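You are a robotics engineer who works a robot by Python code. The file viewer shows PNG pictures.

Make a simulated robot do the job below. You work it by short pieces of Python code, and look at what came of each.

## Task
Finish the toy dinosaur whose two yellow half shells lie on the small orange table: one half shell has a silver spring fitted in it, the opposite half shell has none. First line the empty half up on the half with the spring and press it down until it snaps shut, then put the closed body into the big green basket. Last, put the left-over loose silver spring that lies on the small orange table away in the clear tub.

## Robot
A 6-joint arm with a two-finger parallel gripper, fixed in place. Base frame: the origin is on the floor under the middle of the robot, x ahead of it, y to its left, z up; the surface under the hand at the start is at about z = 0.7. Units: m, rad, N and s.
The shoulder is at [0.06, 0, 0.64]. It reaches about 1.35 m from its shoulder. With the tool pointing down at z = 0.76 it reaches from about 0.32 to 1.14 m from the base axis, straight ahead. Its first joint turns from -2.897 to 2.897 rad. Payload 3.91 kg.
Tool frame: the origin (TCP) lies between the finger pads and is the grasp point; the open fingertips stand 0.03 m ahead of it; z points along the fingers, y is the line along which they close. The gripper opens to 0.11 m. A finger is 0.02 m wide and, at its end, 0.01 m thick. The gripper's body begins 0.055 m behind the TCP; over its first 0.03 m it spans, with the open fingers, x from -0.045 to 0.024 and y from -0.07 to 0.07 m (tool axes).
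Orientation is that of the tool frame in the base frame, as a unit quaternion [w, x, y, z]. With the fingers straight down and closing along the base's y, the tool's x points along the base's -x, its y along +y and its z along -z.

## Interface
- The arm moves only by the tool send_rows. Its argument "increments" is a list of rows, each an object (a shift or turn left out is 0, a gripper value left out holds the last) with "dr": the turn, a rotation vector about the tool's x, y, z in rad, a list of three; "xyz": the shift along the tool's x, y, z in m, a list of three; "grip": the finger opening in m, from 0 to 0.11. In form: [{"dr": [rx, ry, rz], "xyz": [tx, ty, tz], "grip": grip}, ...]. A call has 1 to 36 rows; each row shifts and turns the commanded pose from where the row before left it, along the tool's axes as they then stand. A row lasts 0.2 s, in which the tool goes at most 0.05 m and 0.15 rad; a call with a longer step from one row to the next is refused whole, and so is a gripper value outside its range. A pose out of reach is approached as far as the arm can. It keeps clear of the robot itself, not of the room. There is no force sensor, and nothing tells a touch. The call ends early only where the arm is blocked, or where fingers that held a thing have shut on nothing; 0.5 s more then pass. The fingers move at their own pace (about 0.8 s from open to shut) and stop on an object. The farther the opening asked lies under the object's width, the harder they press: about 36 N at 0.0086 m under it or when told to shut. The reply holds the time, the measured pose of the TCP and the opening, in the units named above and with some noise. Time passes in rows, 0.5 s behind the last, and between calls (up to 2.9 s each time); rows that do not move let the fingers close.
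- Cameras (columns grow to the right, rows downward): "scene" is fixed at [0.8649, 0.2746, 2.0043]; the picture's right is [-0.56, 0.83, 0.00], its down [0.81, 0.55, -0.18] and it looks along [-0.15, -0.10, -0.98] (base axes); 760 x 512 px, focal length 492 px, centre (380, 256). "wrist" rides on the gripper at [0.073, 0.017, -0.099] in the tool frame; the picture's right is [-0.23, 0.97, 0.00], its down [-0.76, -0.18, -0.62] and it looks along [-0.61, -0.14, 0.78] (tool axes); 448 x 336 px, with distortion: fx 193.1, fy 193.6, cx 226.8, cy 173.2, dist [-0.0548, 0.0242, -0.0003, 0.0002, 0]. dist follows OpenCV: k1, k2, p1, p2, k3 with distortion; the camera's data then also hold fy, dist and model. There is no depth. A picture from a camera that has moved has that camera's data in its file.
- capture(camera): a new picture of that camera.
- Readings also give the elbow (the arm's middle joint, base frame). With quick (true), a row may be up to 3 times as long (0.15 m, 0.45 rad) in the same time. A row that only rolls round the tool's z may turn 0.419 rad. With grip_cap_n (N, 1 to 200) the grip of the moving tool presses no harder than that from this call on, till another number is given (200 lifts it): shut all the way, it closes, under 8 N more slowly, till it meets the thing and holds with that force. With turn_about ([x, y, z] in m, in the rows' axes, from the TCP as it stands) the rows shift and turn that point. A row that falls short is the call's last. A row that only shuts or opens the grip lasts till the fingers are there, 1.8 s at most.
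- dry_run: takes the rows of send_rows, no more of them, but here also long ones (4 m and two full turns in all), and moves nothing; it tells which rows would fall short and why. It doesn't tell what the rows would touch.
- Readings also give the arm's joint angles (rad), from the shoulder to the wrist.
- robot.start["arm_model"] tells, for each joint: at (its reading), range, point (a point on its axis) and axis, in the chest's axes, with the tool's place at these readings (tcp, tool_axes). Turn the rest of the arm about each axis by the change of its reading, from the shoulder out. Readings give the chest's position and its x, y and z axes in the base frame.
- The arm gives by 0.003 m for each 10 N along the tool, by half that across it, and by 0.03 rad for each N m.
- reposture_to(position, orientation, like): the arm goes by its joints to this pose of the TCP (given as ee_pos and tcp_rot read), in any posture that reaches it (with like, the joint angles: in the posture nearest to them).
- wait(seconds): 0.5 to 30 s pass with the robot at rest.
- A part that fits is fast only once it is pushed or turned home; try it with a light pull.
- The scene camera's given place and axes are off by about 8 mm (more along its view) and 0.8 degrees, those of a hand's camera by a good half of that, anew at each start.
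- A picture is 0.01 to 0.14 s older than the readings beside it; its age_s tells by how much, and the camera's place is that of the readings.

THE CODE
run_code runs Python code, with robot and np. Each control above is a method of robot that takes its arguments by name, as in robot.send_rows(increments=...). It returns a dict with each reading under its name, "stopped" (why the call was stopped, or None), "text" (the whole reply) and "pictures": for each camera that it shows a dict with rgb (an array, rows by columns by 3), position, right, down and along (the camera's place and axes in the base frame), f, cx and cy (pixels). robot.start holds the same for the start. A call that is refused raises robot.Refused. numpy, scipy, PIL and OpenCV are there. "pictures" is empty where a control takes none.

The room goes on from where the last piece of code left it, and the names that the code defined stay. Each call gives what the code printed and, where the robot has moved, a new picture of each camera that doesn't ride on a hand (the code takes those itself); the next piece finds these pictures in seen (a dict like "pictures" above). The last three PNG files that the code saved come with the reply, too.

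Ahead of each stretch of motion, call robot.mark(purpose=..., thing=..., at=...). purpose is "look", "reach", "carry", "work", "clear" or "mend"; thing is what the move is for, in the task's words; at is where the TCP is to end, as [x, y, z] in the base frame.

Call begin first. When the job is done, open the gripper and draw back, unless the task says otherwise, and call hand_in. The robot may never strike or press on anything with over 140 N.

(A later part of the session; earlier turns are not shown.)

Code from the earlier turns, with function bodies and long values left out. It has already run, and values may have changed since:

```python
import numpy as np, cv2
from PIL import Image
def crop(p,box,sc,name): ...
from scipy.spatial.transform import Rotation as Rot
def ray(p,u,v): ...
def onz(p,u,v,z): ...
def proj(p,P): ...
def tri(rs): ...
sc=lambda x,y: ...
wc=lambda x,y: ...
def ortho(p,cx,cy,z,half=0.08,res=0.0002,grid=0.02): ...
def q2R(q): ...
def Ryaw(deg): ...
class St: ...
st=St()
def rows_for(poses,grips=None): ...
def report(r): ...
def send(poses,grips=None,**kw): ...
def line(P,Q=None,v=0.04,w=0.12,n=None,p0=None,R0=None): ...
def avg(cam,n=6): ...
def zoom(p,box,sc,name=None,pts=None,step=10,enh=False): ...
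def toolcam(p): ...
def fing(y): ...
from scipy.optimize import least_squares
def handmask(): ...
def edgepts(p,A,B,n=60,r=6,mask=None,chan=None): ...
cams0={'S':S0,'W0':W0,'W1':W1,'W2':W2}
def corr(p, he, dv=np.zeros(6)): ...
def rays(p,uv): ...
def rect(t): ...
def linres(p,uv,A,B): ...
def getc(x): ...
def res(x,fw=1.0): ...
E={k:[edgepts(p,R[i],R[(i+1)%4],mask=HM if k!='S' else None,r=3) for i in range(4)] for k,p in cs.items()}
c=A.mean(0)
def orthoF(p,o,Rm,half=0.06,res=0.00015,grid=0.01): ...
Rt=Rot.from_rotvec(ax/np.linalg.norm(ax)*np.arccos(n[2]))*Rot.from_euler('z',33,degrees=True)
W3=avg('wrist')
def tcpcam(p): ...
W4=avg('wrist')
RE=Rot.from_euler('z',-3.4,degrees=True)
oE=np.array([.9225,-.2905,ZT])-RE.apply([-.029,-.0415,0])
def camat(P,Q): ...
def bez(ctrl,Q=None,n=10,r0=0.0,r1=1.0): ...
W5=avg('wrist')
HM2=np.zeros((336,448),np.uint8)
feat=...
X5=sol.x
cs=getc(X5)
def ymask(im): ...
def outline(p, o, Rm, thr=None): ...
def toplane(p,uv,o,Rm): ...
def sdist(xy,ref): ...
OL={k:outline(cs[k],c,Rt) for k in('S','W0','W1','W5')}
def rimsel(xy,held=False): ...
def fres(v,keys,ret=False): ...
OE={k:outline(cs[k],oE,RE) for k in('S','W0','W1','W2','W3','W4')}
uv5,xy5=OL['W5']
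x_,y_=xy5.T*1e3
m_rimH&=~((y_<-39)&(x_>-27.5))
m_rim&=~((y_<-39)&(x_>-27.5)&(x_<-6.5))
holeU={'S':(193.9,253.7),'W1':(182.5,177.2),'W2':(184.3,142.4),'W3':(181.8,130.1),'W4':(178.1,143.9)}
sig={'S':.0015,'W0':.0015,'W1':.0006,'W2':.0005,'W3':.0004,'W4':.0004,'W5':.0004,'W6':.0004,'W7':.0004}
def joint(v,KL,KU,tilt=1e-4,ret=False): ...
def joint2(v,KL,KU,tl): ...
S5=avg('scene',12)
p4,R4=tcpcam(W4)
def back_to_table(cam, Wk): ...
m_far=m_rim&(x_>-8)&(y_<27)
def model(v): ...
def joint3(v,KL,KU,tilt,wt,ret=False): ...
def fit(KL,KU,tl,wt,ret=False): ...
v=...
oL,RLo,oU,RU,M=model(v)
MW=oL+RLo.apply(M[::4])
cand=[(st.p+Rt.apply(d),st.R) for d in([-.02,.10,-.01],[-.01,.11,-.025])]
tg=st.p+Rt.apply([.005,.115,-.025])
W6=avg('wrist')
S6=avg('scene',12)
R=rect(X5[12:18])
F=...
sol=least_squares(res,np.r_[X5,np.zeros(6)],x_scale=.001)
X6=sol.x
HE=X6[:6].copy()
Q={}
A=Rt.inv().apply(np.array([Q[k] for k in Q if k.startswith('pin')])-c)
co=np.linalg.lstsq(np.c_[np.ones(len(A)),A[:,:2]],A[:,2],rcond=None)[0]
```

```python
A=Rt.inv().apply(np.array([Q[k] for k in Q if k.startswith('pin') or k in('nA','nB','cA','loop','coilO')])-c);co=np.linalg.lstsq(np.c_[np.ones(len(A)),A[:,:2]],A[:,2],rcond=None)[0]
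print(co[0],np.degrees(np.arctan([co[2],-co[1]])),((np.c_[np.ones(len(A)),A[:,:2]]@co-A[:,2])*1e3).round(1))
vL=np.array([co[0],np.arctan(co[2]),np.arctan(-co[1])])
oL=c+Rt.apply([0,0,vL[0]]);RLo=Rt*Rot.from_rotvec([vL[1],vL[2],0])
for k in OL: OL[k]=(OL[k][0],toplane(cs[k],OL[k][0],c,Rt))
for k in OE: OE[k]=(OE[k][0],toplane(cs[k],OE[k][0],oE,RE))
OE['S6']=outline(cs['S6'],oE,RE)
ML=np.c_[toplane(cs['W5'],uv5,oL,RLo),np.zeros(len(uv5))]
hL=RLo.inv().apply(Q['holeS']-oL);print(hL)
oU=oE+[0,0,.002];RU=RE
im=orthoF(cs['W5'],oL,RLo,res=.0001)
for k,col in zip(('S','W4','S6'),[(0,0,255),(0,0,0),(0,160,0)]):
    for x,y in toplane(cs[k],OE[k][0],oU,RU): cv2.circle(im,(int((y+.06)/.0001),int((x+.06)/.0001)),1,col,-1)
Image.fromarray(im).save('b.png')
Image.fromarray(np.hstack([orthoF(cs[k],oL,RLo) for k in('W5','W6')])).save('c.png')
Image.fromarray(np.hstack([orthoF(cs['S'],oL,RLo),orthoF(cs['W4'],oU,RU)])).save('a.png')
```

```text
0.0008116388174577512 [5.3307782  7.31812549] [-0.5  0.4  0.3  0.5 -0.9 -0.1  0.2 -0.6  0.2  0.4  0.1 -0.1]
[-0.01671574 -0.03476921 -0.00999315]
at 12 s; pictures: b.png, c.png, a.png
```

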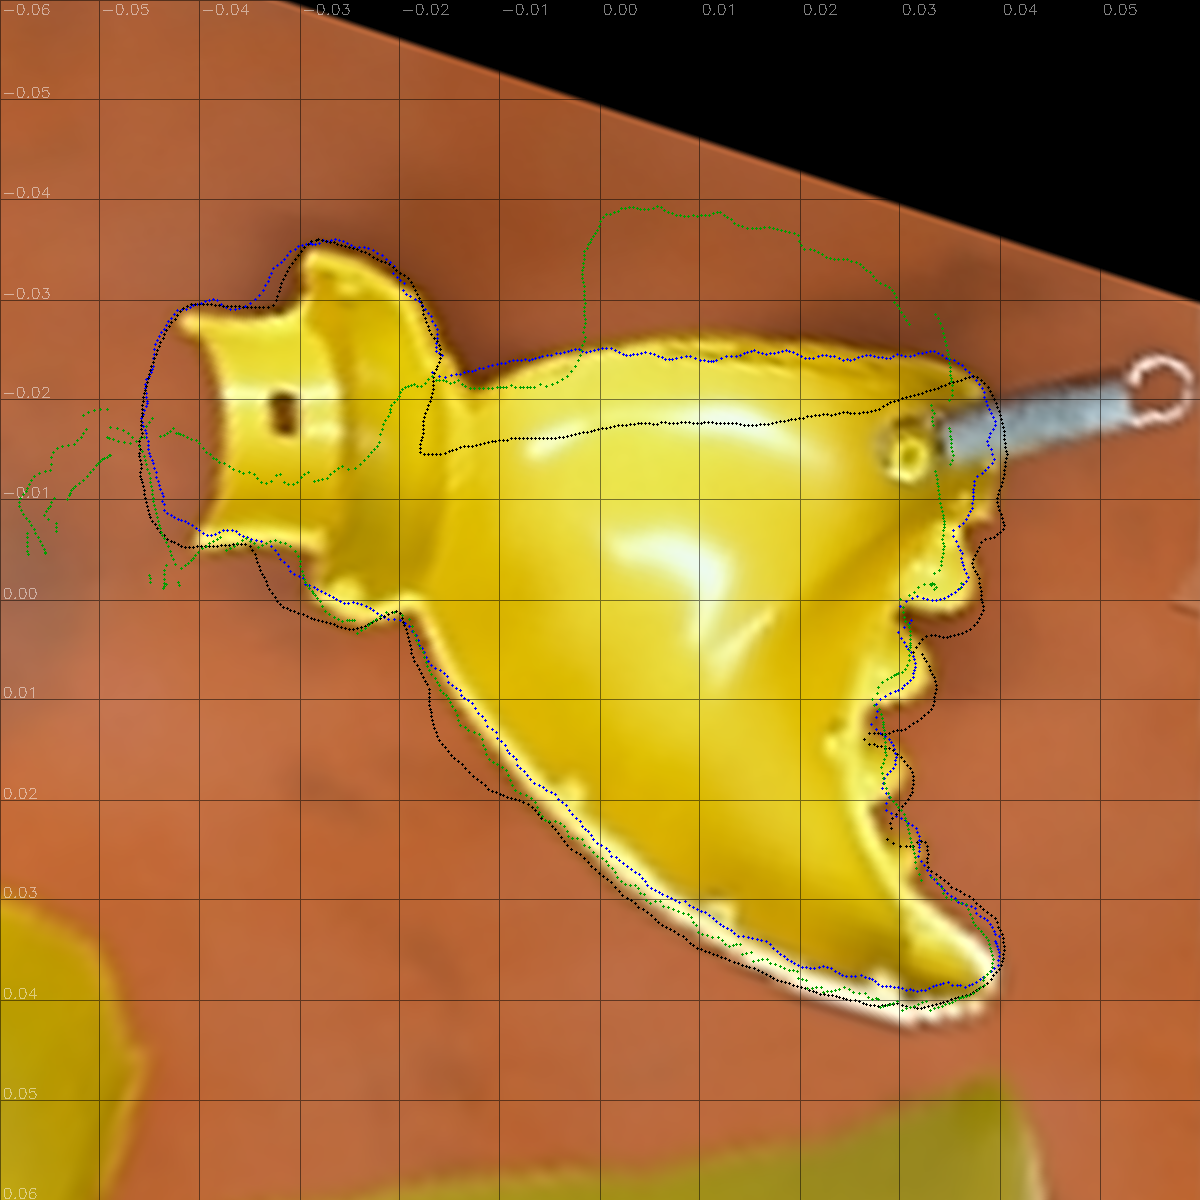

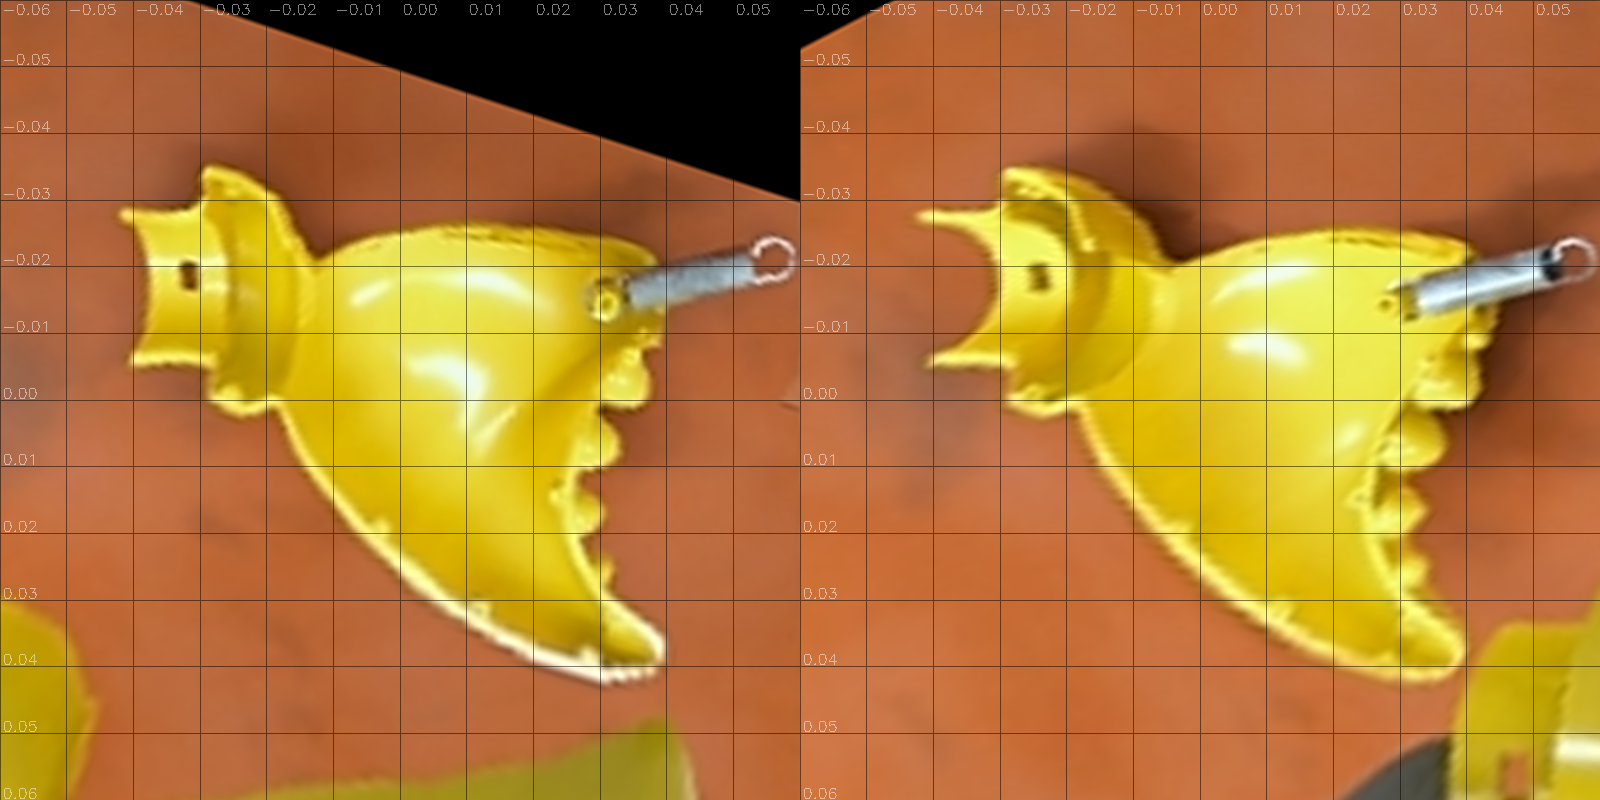

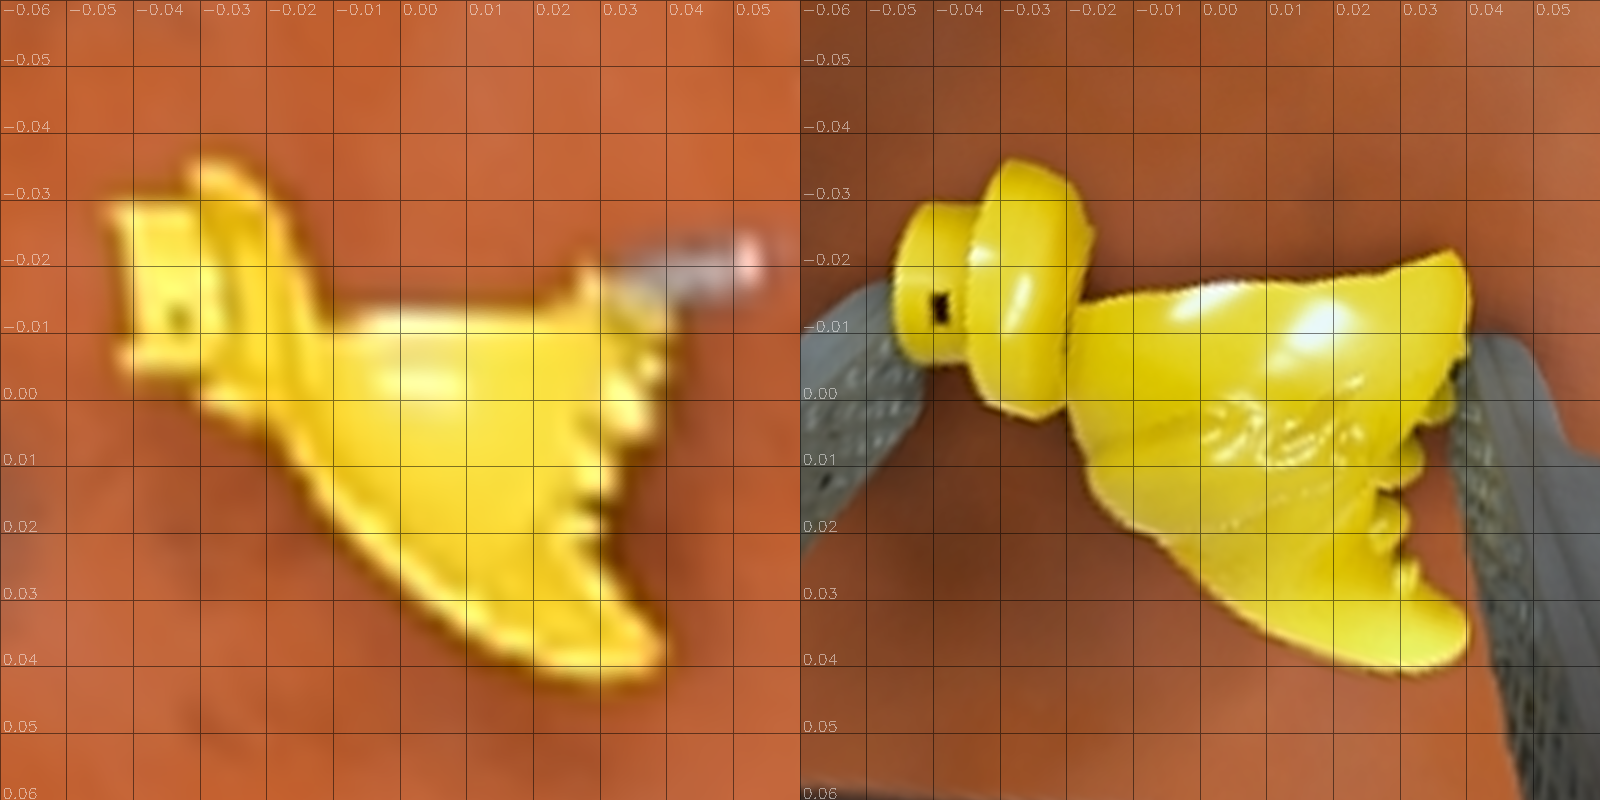

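```python
def ures(v,k,zz):
    o=oE+np.array([v[0],v[1],zz]);Rm=RE*Rot.from_rotvec([0,0,v[2]])
    return (sdist(toplane(cs[k],proj(cs[k],o+Rm.apply(ML[m_rimH])),oE,RE),OE[k][1])-v[3])/.0004
for k,zz in(('S',.002),('W2',.002),('W3',.002),('W4',0),('W4',.002)):
    su=least_squares(ures,np.zeros(4),args=(k,zz),x_scale=[.001,.001,.02,.001],loss='soft_l1');u=su.x
    oU=oE+np.array([u[0],u[1],zz]);RU=RE*Rot.from_rotvec([0,0,u[2]])
    print(k,zz,(u[[0,1,3]]*1e3).round(2),np.degrees(u[2]).round(2),su.fun.std()*.4,'hole',proj(cs[k],oU+RU.apply(hL*[1,1,-1]))[0]-holeU[k])
tU=RU.inv().apply(p4-oU);RUh=RU.inv()*R4
Pf=oL+RLo.apply(tU);Rf=RLo*RUh;nL=RLo.apply([0,0,1]);print(tU,Pf,nL)
zoom(W4,(150,80,310,190),9,'a.png',pts=[proj(cs['W4'],oU+RU.apply(ML[m_rim])),proj(cs['W4'],oU+RU.apply(RLo.inv().apply(np.array(list(Q.values()))-oL)*[1,1,-1]))])
print(np.abs(np.array(outline(back_to_table(cs['W6'],W6),oE,RE)[1]).max(0)))
zoom(W6,(150,80,310,190),9,'b.png',pts=[OE['W4'][0][::2]])
```

```text
S 0.002 [-2.16 -0.61  0.04] 1.27 0.3649349956513204 hole [-0.43799194 -0.20315324]
W2 0.002 [-1.91 -1.83 -1.08] 1.74 0.5915640192595145 hole [-1.37913477  1.65852572]
W3 0.002 [-2.27 -1.06 -0.98] 1.75 0.4279563004600583 hole [-1.53874985  2.0852113 ]
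W4 0 [-0.07 -1.77 -1.59] 1.48 0.5082384014317426 hole [-1.06223178  2.4574057 ]
W4 0.002 [-1.32 -1.66 -1.3 ] 1.78 0.6709225387920958 hole [-2.39044515  2.67006624]
[-0.00290071  0.00051966  0.03034802] [ 0.79957282 -0.1025292   0.75187803] [-0.21467386 -0.19348469  0.957329  ]
[0.05995 0.05995]
at 12 s; pictures: a.png, b.png
```

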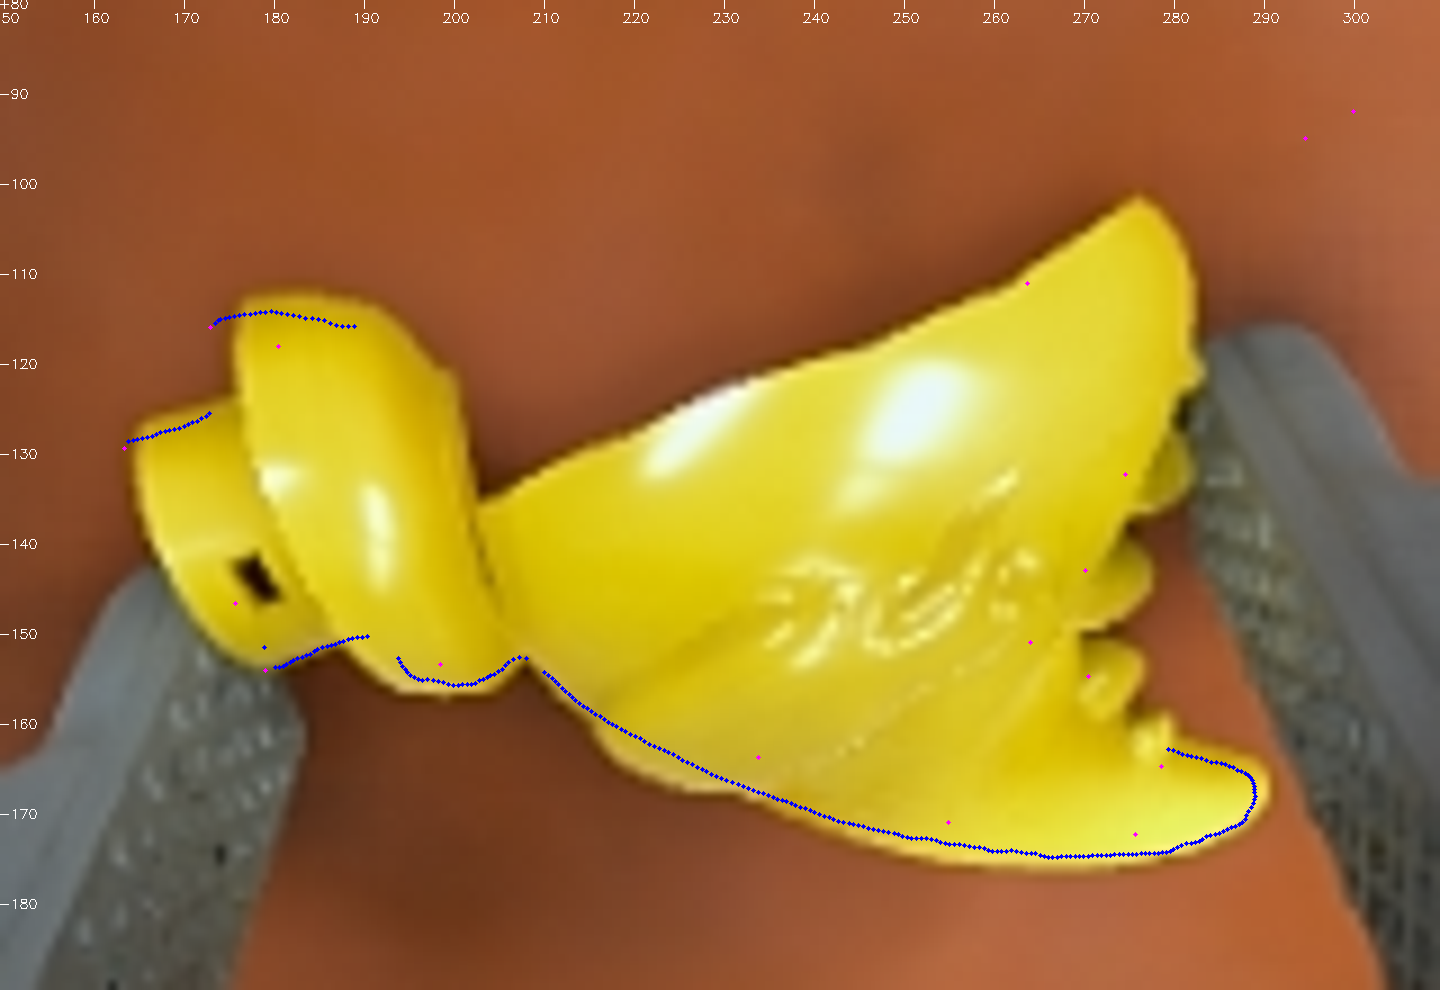

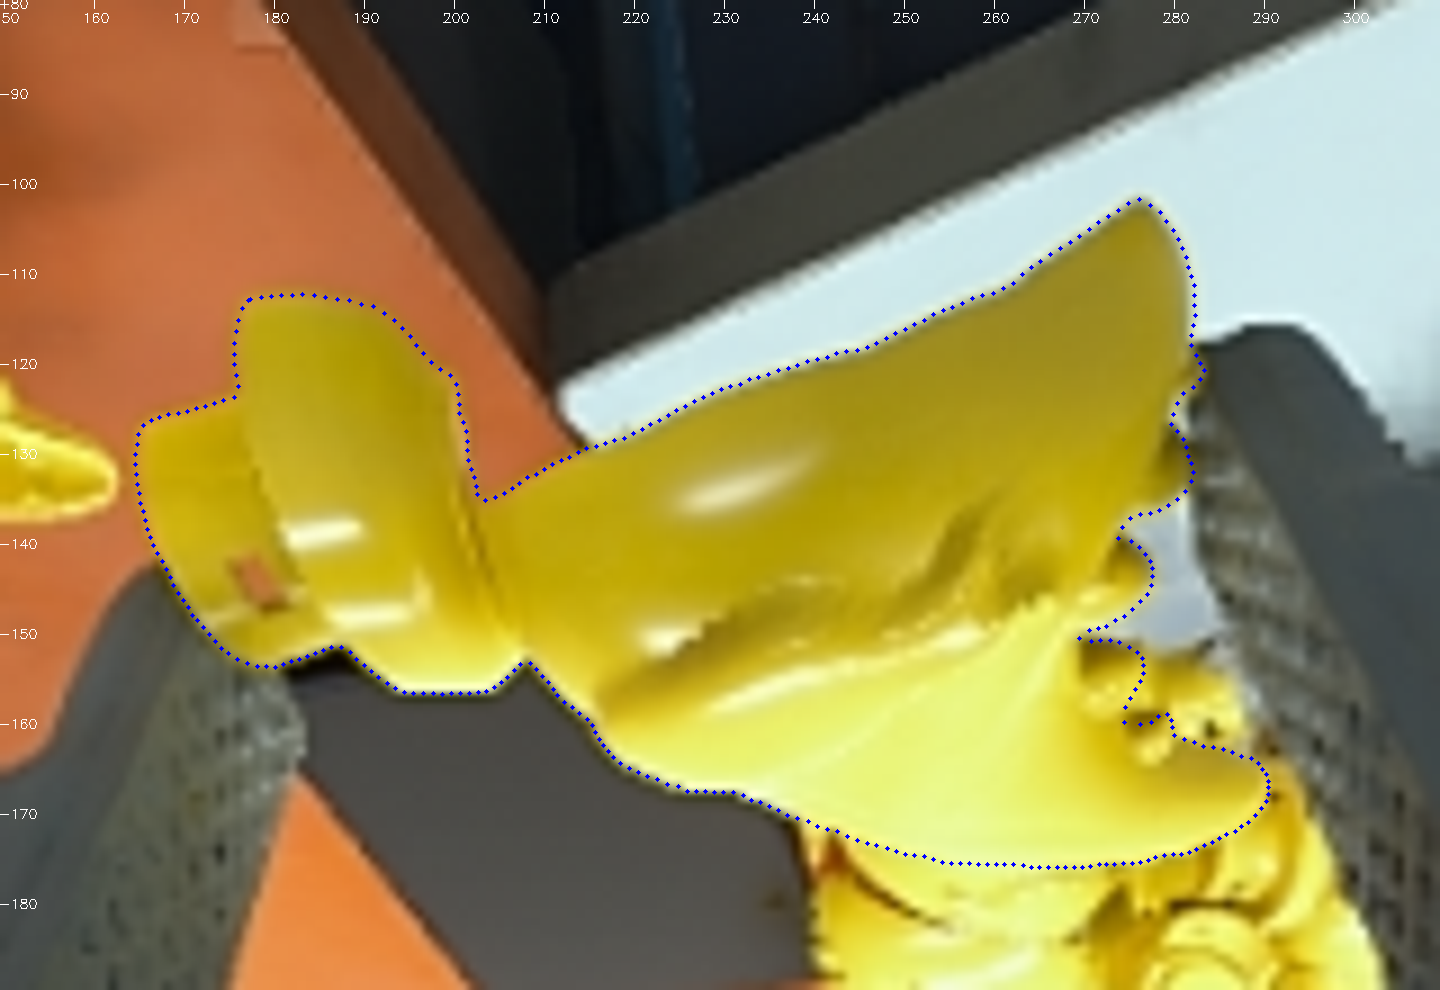

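```python
m_near=m_rimH&((x_<-25)|((y_>31)&(x_<38)))
m_farS=m_rim&(x_>-8)&~((y_>30)&(x_<37))&(y_>-38)
QL={k:RLo.inv().apply(Q[k]-oL) for k in Q}
ptsU={'W4':{'nA':(165.6,126.4),'cA':(177,112.7),'holeS':(178.1,143.9),'t3':(272.5,144),'t4':(272.3,154.7)},'W3':{'nA':(170.2,115),'cA':(180.8,101.7),'holeS':(181.8,130.1),'t3':(267.3,131),'t4':(267.5,141.5)},'S':{'holeS':holeU['S'],'t2':(210.3,273.3),'t3':(206.5,275),'t4':(203.8,277.8)},'S6':{'t3':(325.8,261),'t4':(325,264.3)}}
def ures2(v,tl):
    o=oE+v[:3];Rm=RE*Rot.from_rotvec(v[3:6]);out=[v[3:5]/tl]
    for i,(k,m) in enumerate((('W4',m_near),('W3',m_near),('S',m_rimH),('S6',m_farS),('S5',m_far&(y_>-38)))):
        sh=v[6+2*i:8+2*i]
        out+=[(sdist(toplane(cs[k],proj(cs[k],o+Rm.apply(ML[m])),oE,RE)+sh,OE[k][1]))/sig[k]*.4,sh/(.0001 if k=='W4' else .0007)]
        for n_,u in ptsU.get(k,{}).items(): out.append((toplane(cs[k],proj(cs[k],o+Rm.apply(QL[n_]*[1,1,-1])),oE,RE)+sh-toplane(cs[k],u,oE,RE))[0]/(.0004 if k[0]=='W' else .0008))
    return np.concatenate(out)
for tl in(1e-4,.1,.02):
    su=least_squares(ures2,np.zeros(16),args=(tl,),x_scale=[.001]*3+[.02]*3+[.001]*10,loss='soft_l1');u=su.x
    print(round(su.cost,1),(u[:3]*1e3).round(2),np.degrees(u[3:6]).round(2),(u[6:]*1e3).round(1))
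oU=oE+u[:3];RU=RE*Rot.from_rotvec(u[3:6])
tU=RU.inv().apply(p4-oU);RUh=RU.inv()*R4
Pf=oL+RLo.apply(tU);Rf=RLo*RUh;print(tU,Pf,nL)
zoom(W4,(150,80,310,190),9,'a.png',pts=[proj(cs['W4'],oU+RU.apply(ML[m_rim])),proj(cs['W4'],oU+RU.apply(np.array(list(QL.values()))*[1,1,-1]))])
```

```text
30.5 [-1.48  0.26  1.14] [ 0.   -0.    1.02] [ 0.   0.  -0.7  0.2 -0.4 -0.9 -0.1 -1.7  0.6 -0.3]
25.4 [-1.59  0.35  1.33] [2.96 2.94 1.04] [ 0.   0.  -0.7  0.3 -0.3 -0.8 -0.3 -1.6  0.2 -0.4]
27.8 [-1.54  0.28  1.21] [1.85 1.53 1.11] [ 0.   0.  -0.7  0.3 -0.3 -0.8 -0.2 -1.6  0.3 -0.3]
[-0.0034358  -0.00042897  0.03108835] [ 0.79952065 -0.10373925  0.7523951 ] [-0.21467386 -0.19348469  0.957329  ]
at 12 s; pictures: a.png
```

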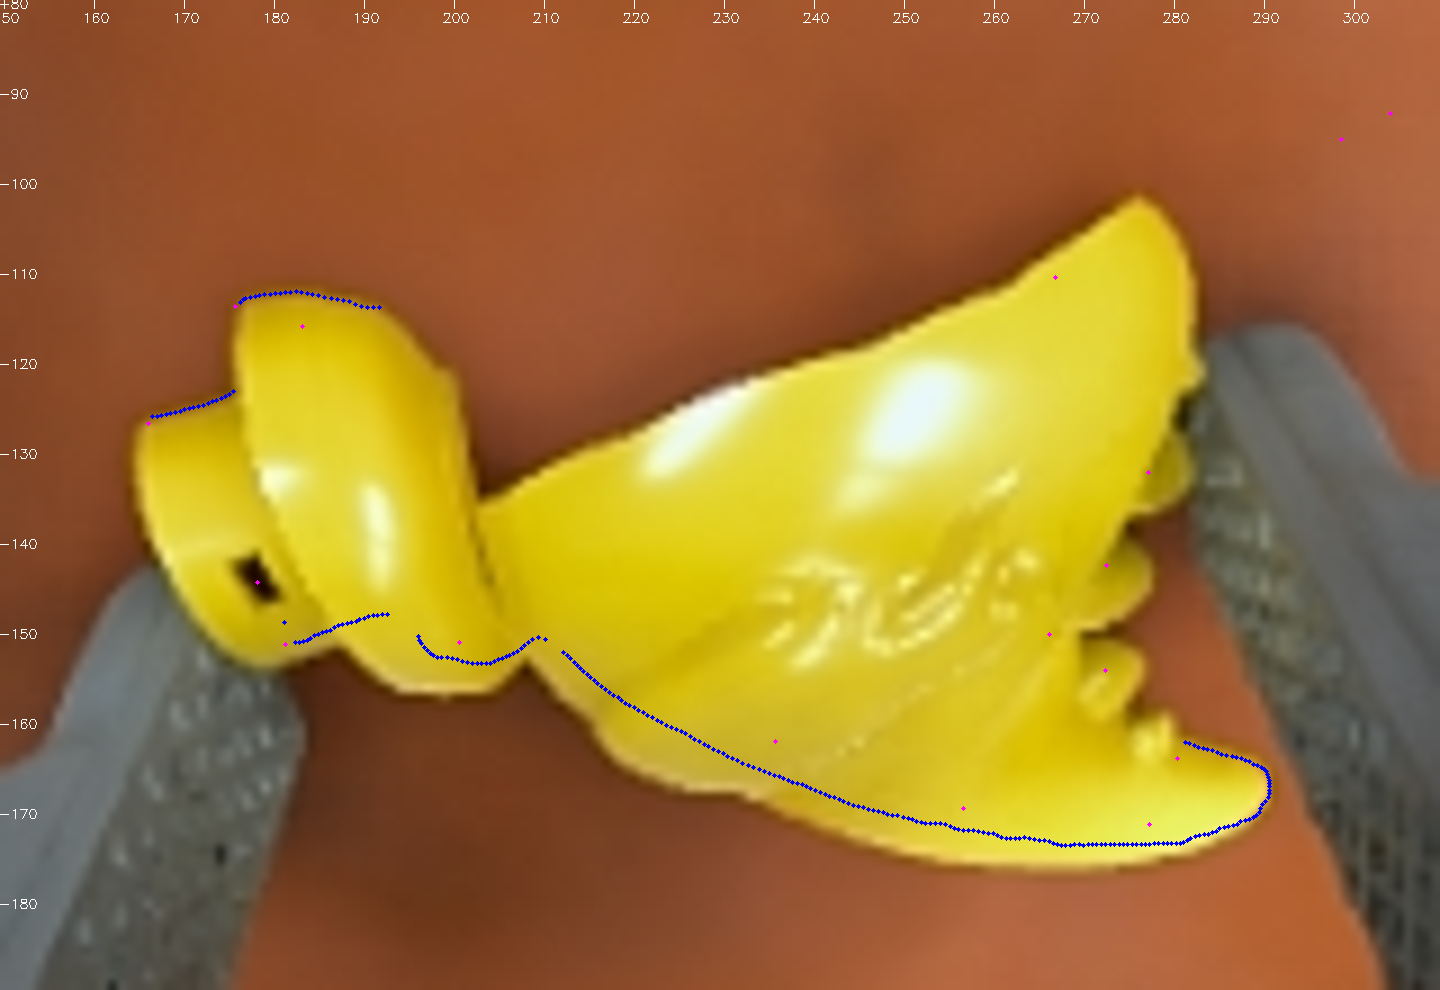

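```python
su=least_squares(ures2,np.zeros(16),args=(.008,),x_scale=[.001]*3+[.02]*3+[.001]*10,loss='soft_l1');u=su.x
oU=oE+u[:3];RU=RE*Rot.from_rotvec(u[3:6]);tU=RU.inv().apply(p4-oU);RUh=RU.inv()*R4
Pf=oL+RLo.apply(tU);Rf=RLo*RUh;print(Pf)
robot.mark(purpose='carry',thing='empty half shell',at=Pf.round(3).tolist())
ps=bez([[.782,-.075,.812],Pf+.055*nL,Pf+.012*nL],Rf,n=8,r1=.8)
r=send(ps)
def check(Wk,name='a.png'):
    pk,Rk=tcpcam(Wk);Ck=corr(Wk,HE)
    oH=pk-(Rk*RUh.inv()).apply(tU);RH=Rk*RUh.inv()
    print('held in lower frame mm',(RLo.inv().apply(oH-oL)*1e3).round(1),'deg',np.degrees((RLo.inv()*RH).as_rotvec()).round(2),'| by ee_pos',(RLo.inv().apply(Wk['tcp']-Pf)*1e3).round(1))
    zoom(Wk,(150,65,320,185),8,name,pts=[proj(Ck,oL+RLo.apply(ML[m_rim][::2])),proj(Ck,np.array([Q[k] for k in('loop','coilO','post','nA','cA','pinA')]))])
W7=avg('wrist');check(W7);zoom(W7,(150,65,320,185),8,'b.png')
S7=avg('scene');zoom(S7,(240,225,305,275),20,'c.png',step=5)
```

```text
[ 0.80034885 -0.10392757  0.75271335]
t 14.4 pos [0.7978, -0.1064, 0.7624] err mm [ 0.  -0.2 -1.8] rot err [-0.0028 -0.0007 -0.0025] open 0.0787 stopped None
held in lower frame mm [ 1.4 -0.7  9.9] deg [-0.27  0.07  0.03] | by ee_pos [-0.6 -0.2 10.3]
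at 14 s; pictures: scene, a.png, b.png, c.png
```

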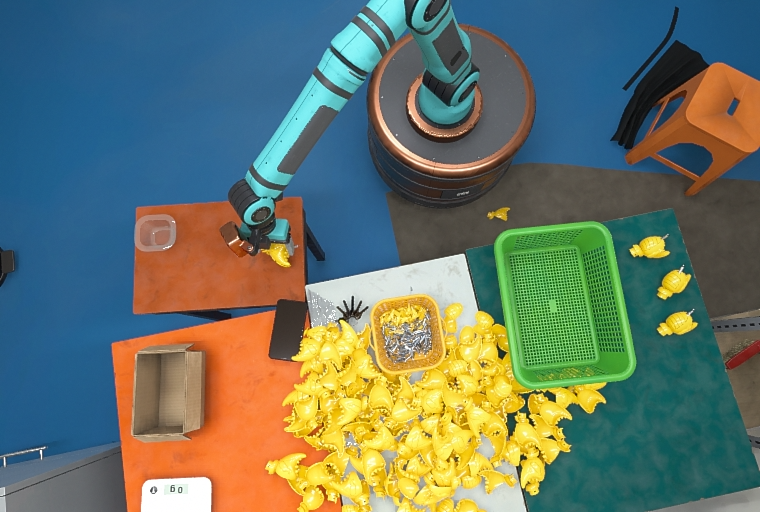

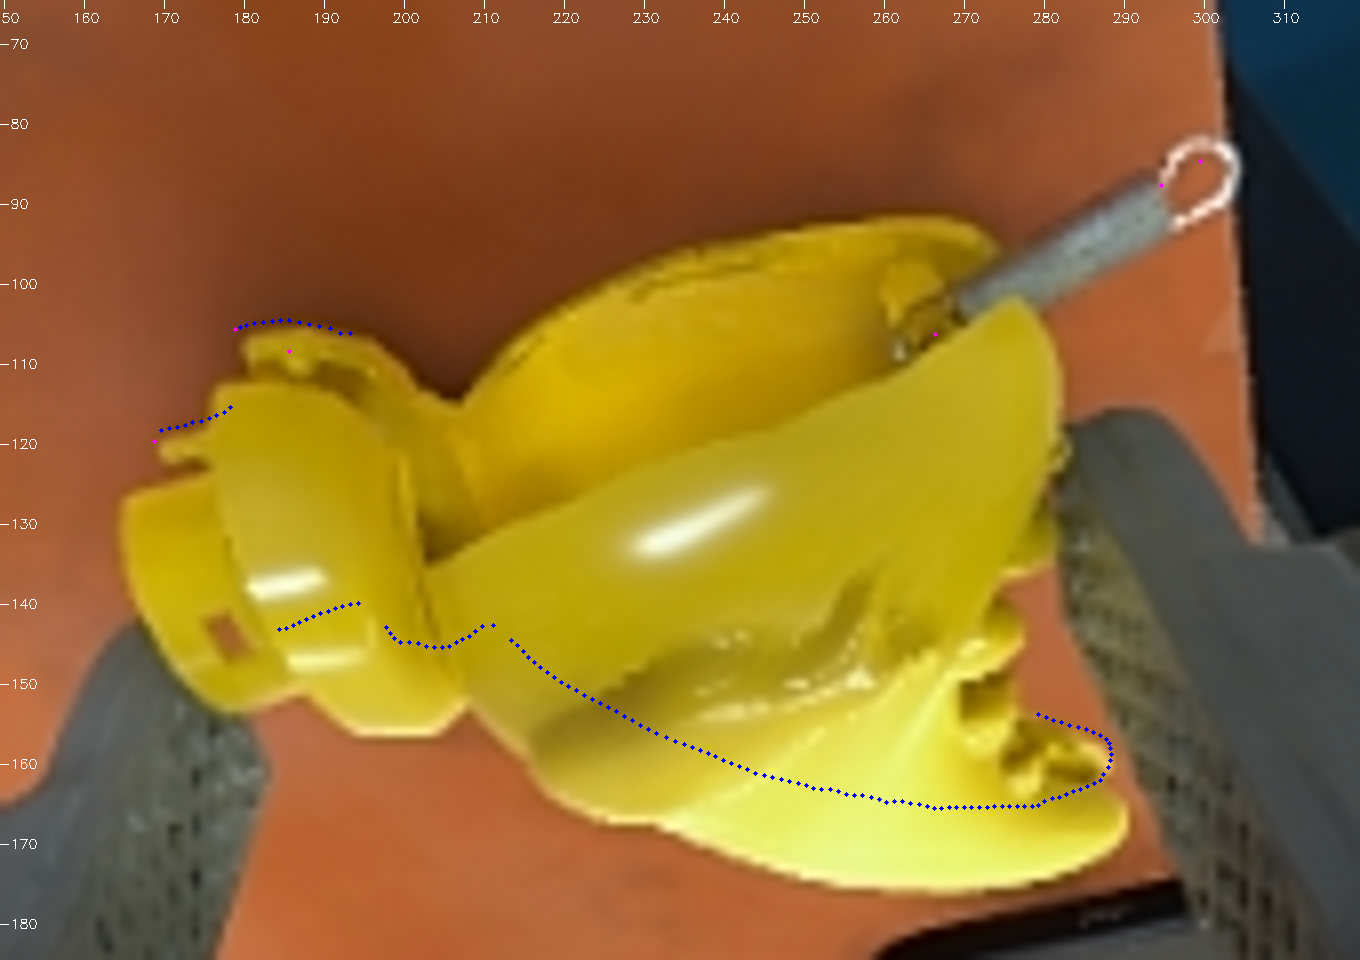

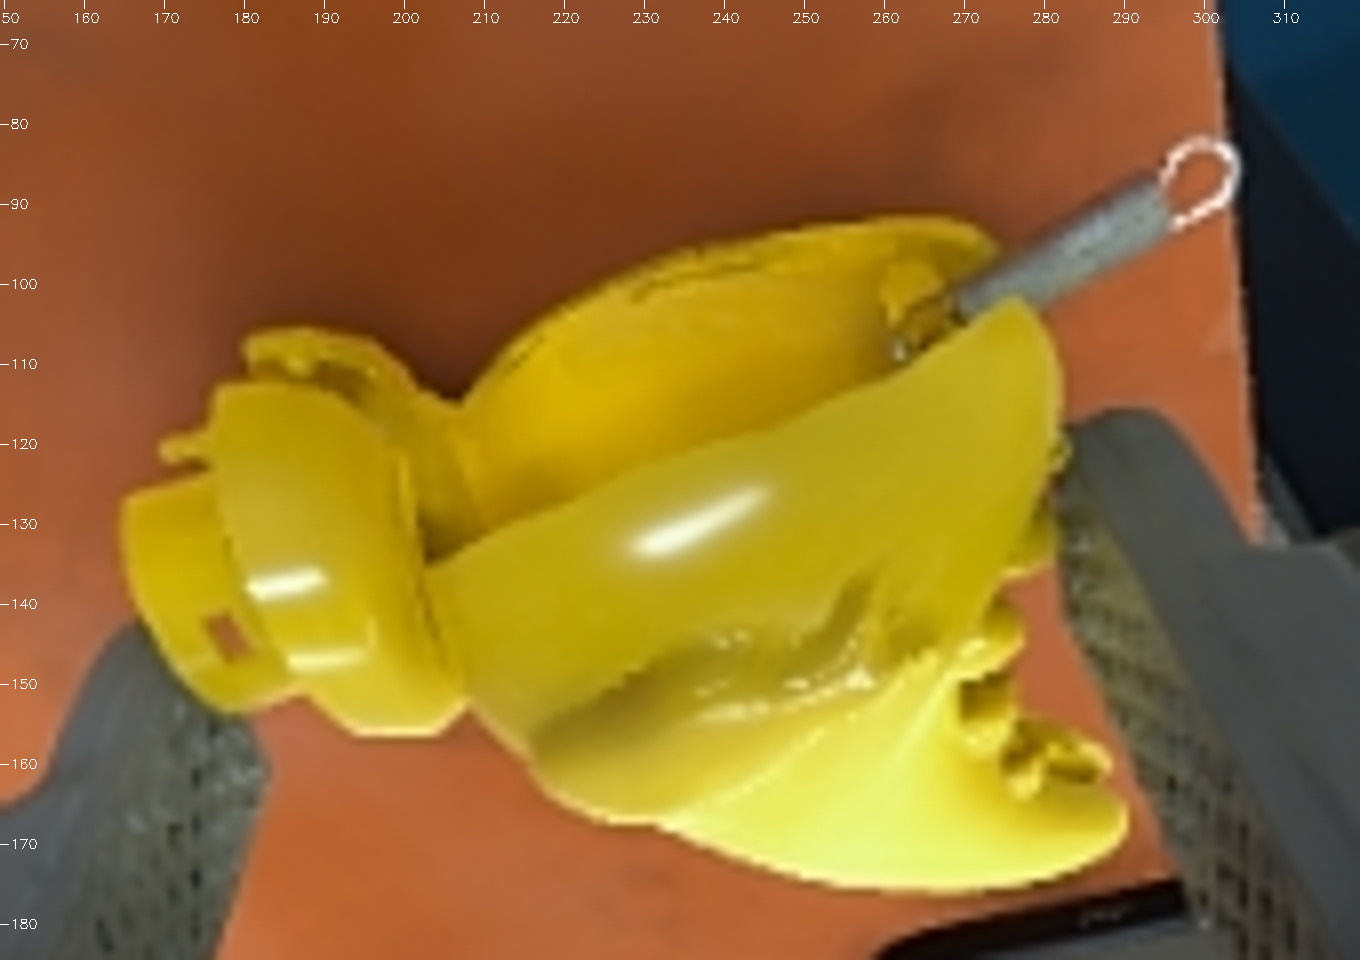

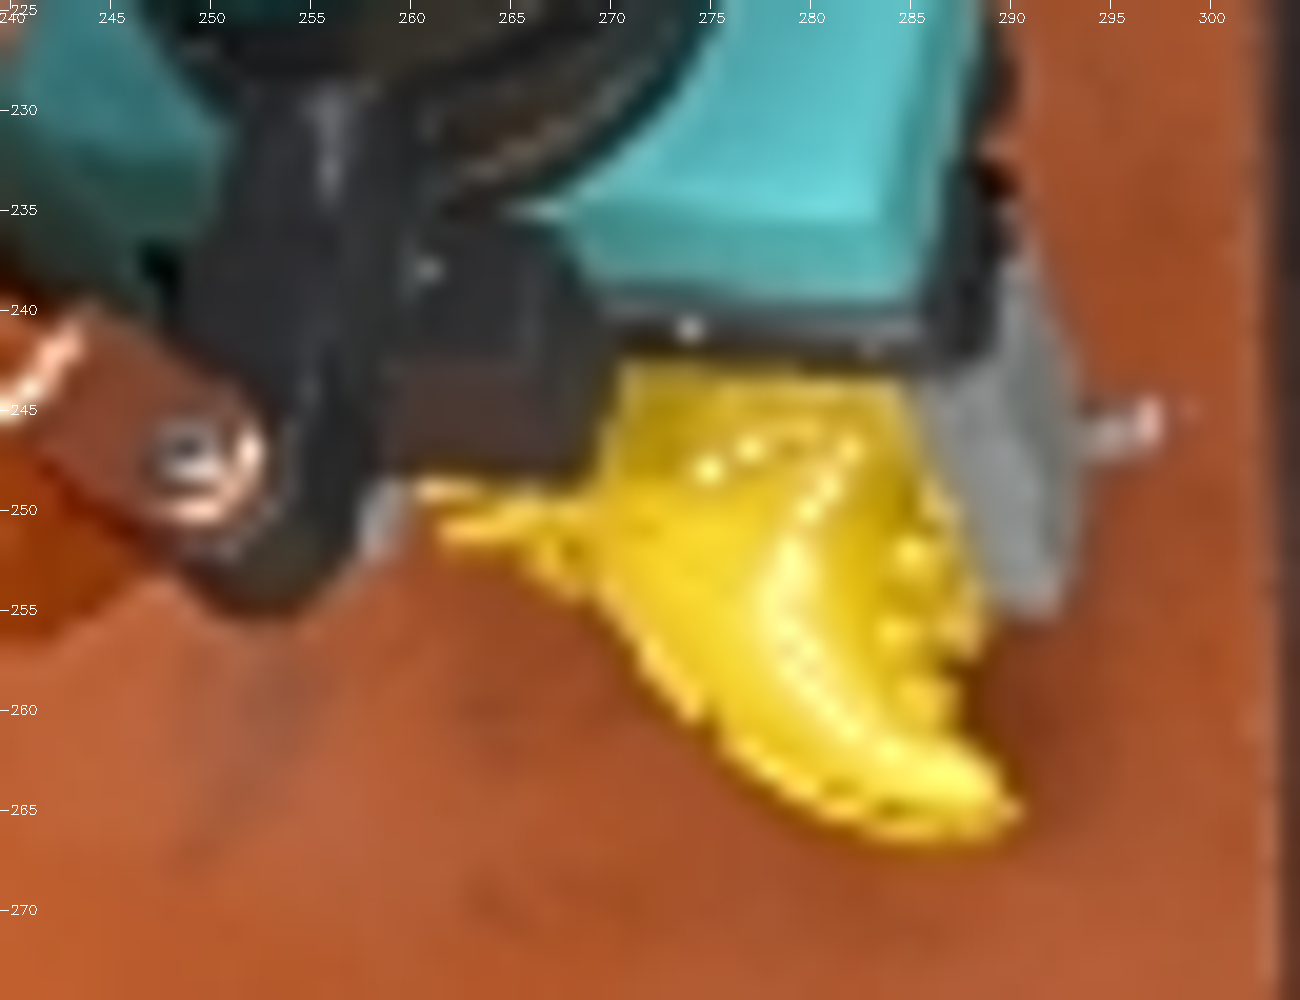

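```python
Pc=Pf+RLo.apply([-.0002,.0007,0])
r=send(line(Pc+.001*nL,n=4))
W8=avg('wrist');check(W8);zoom(W8,(150,65,320,185),8,'b.png')
S8=avg('scene');zoom(S8,(240,225,305,275),20,'c.png',step=5)
```

```text
t 15.5 pos [0.7979, -0.104, 0.7546] err mm [-1.7 -0.4  1. ] rot err [-0.0028 -0.0007 -0.0025] open 0.0787 stopped None
held in lower frame mm [0.7 0.9 3.1] deg [-0.22  0.12 -0.04] | by ee_pos [-1.5  1.4  2.3]
at 16 s; pictures: scene, a.png, b.png, c.png
```

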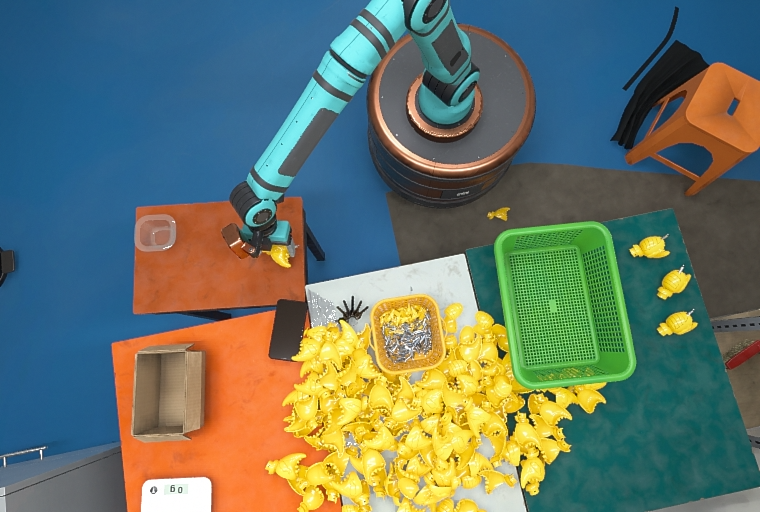

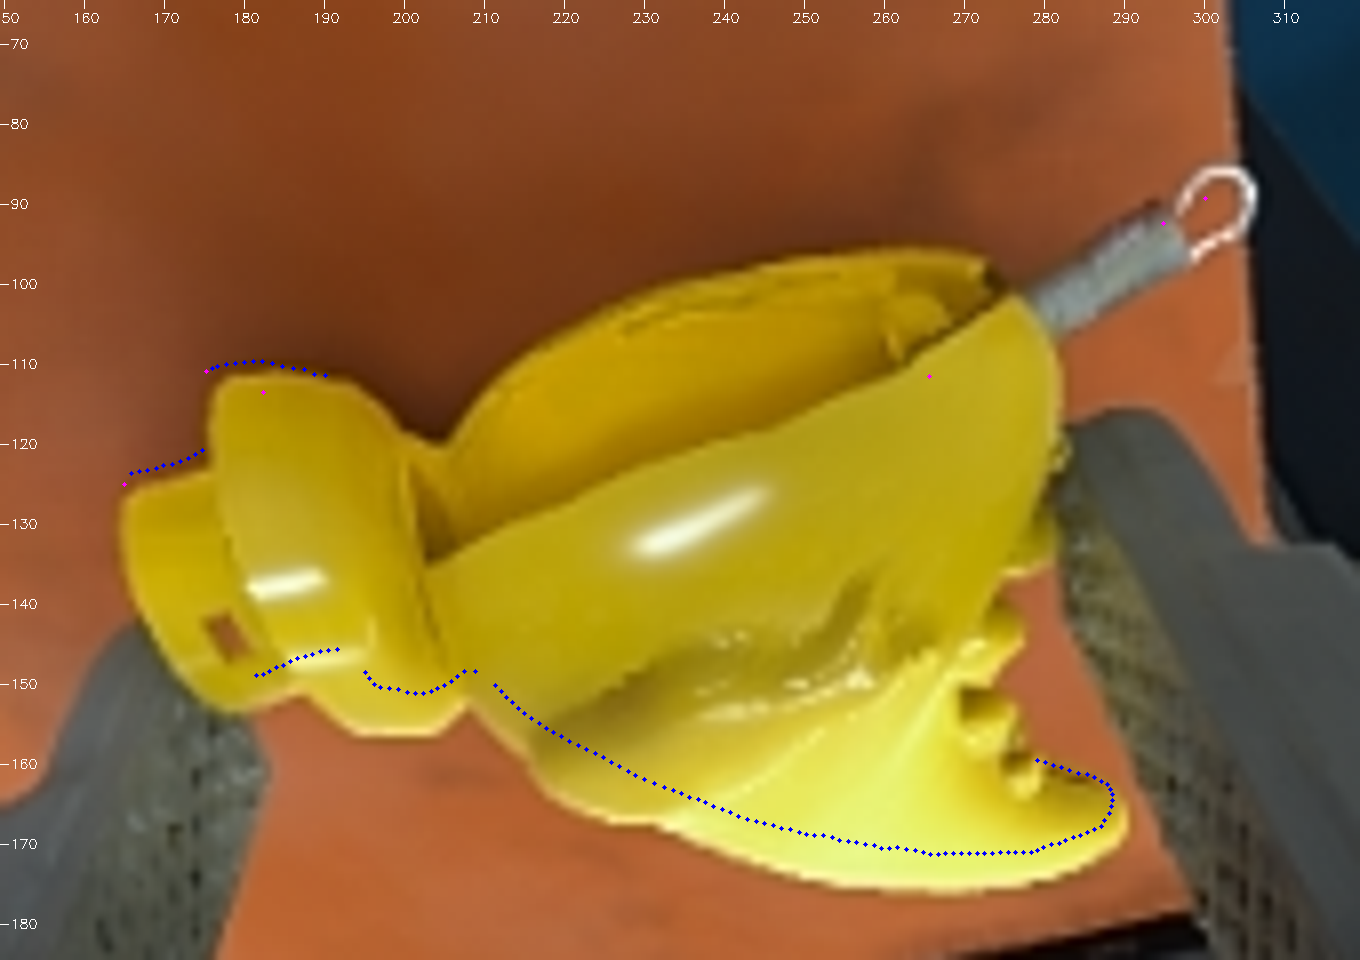

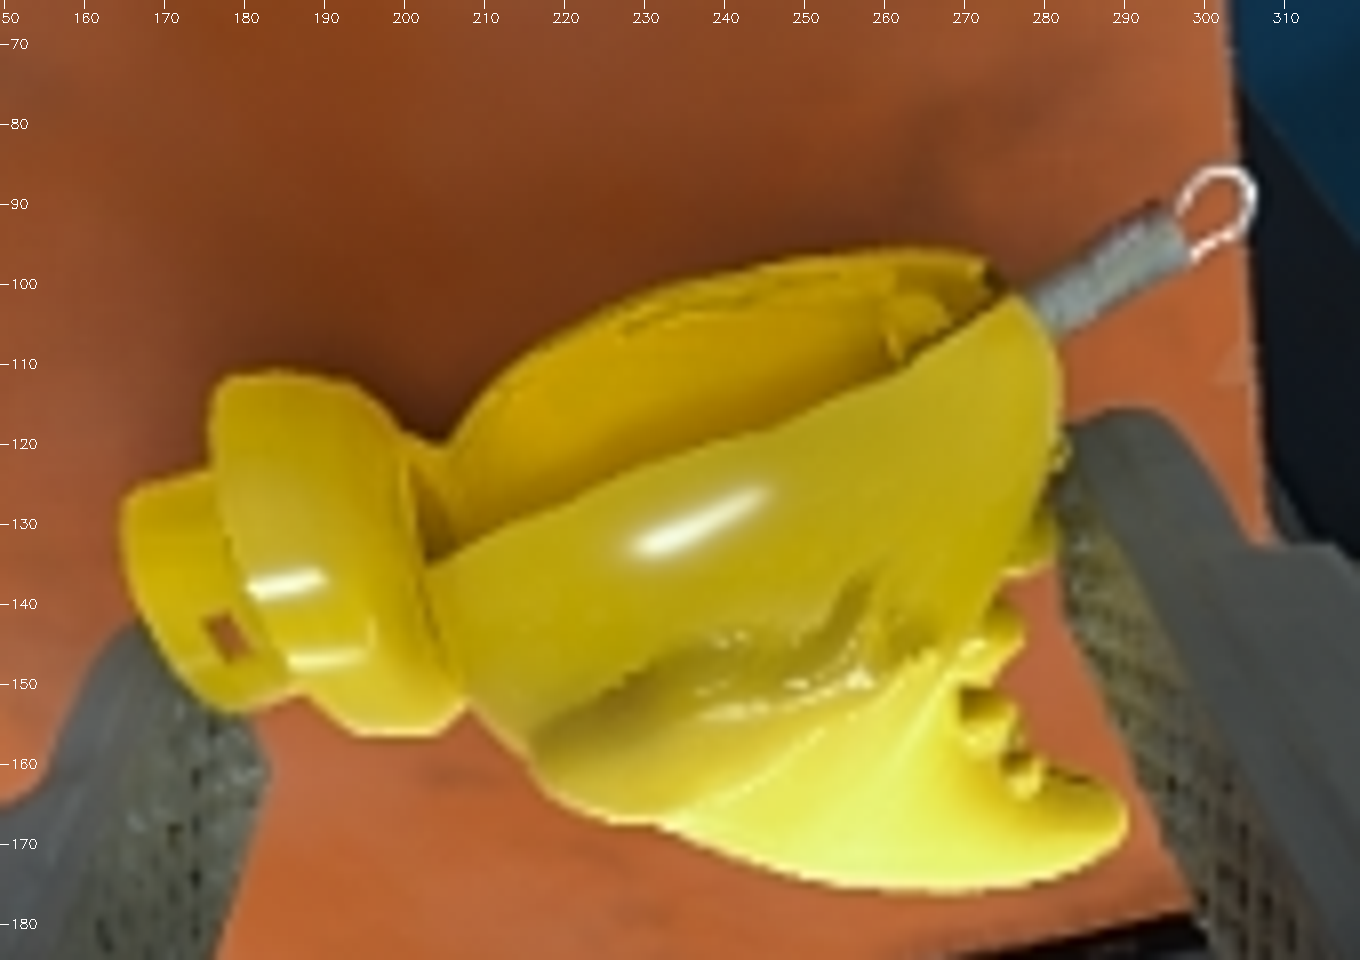

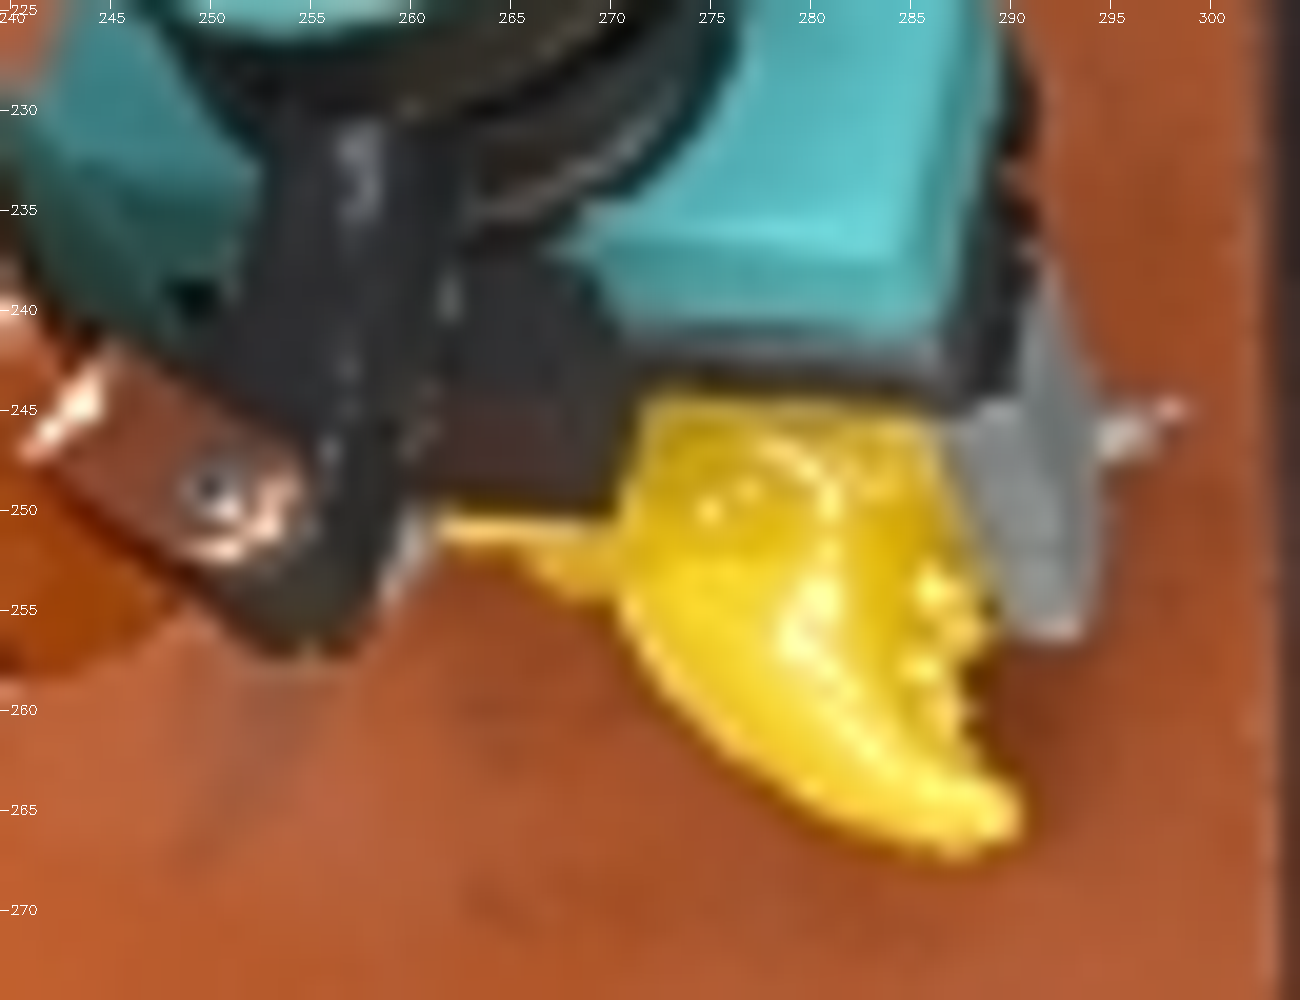

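```python
dn=nL*.75+np.array([0,0,.25]);dn/=np.linalg.norm(dn)
tg=Pc-.009*dn
robot.mark(purpose='work',thing='empty half shell pressed onto the half with the spring',at=Pc.round(3).tolist())
r=send(line(tg,n=5))
W9=avg('wrist');check(W9);zoom(W9,(150,65,320,185),8,'b.png',pts=[OE['W4'][0][::4]])
S9=avg('scene');zoom(S9,(240,225,305,275),20,'c.png',step=5)
```

```text
t 16.7 pos [0.7994, -0.1026, 0.7548] err mm [-1.9 -0.5 10.9] rot err [-0.0072 -0.0019  0.0009] open 0.0789 stopped None
held in lower frame mm [1.6 0.9 1.3] deg [-0.33  0.21  0.01] | by ee_pos [0.5 1.7 1.9]
at 17 s; pictures: scene, a.png, b.png, c.png
```

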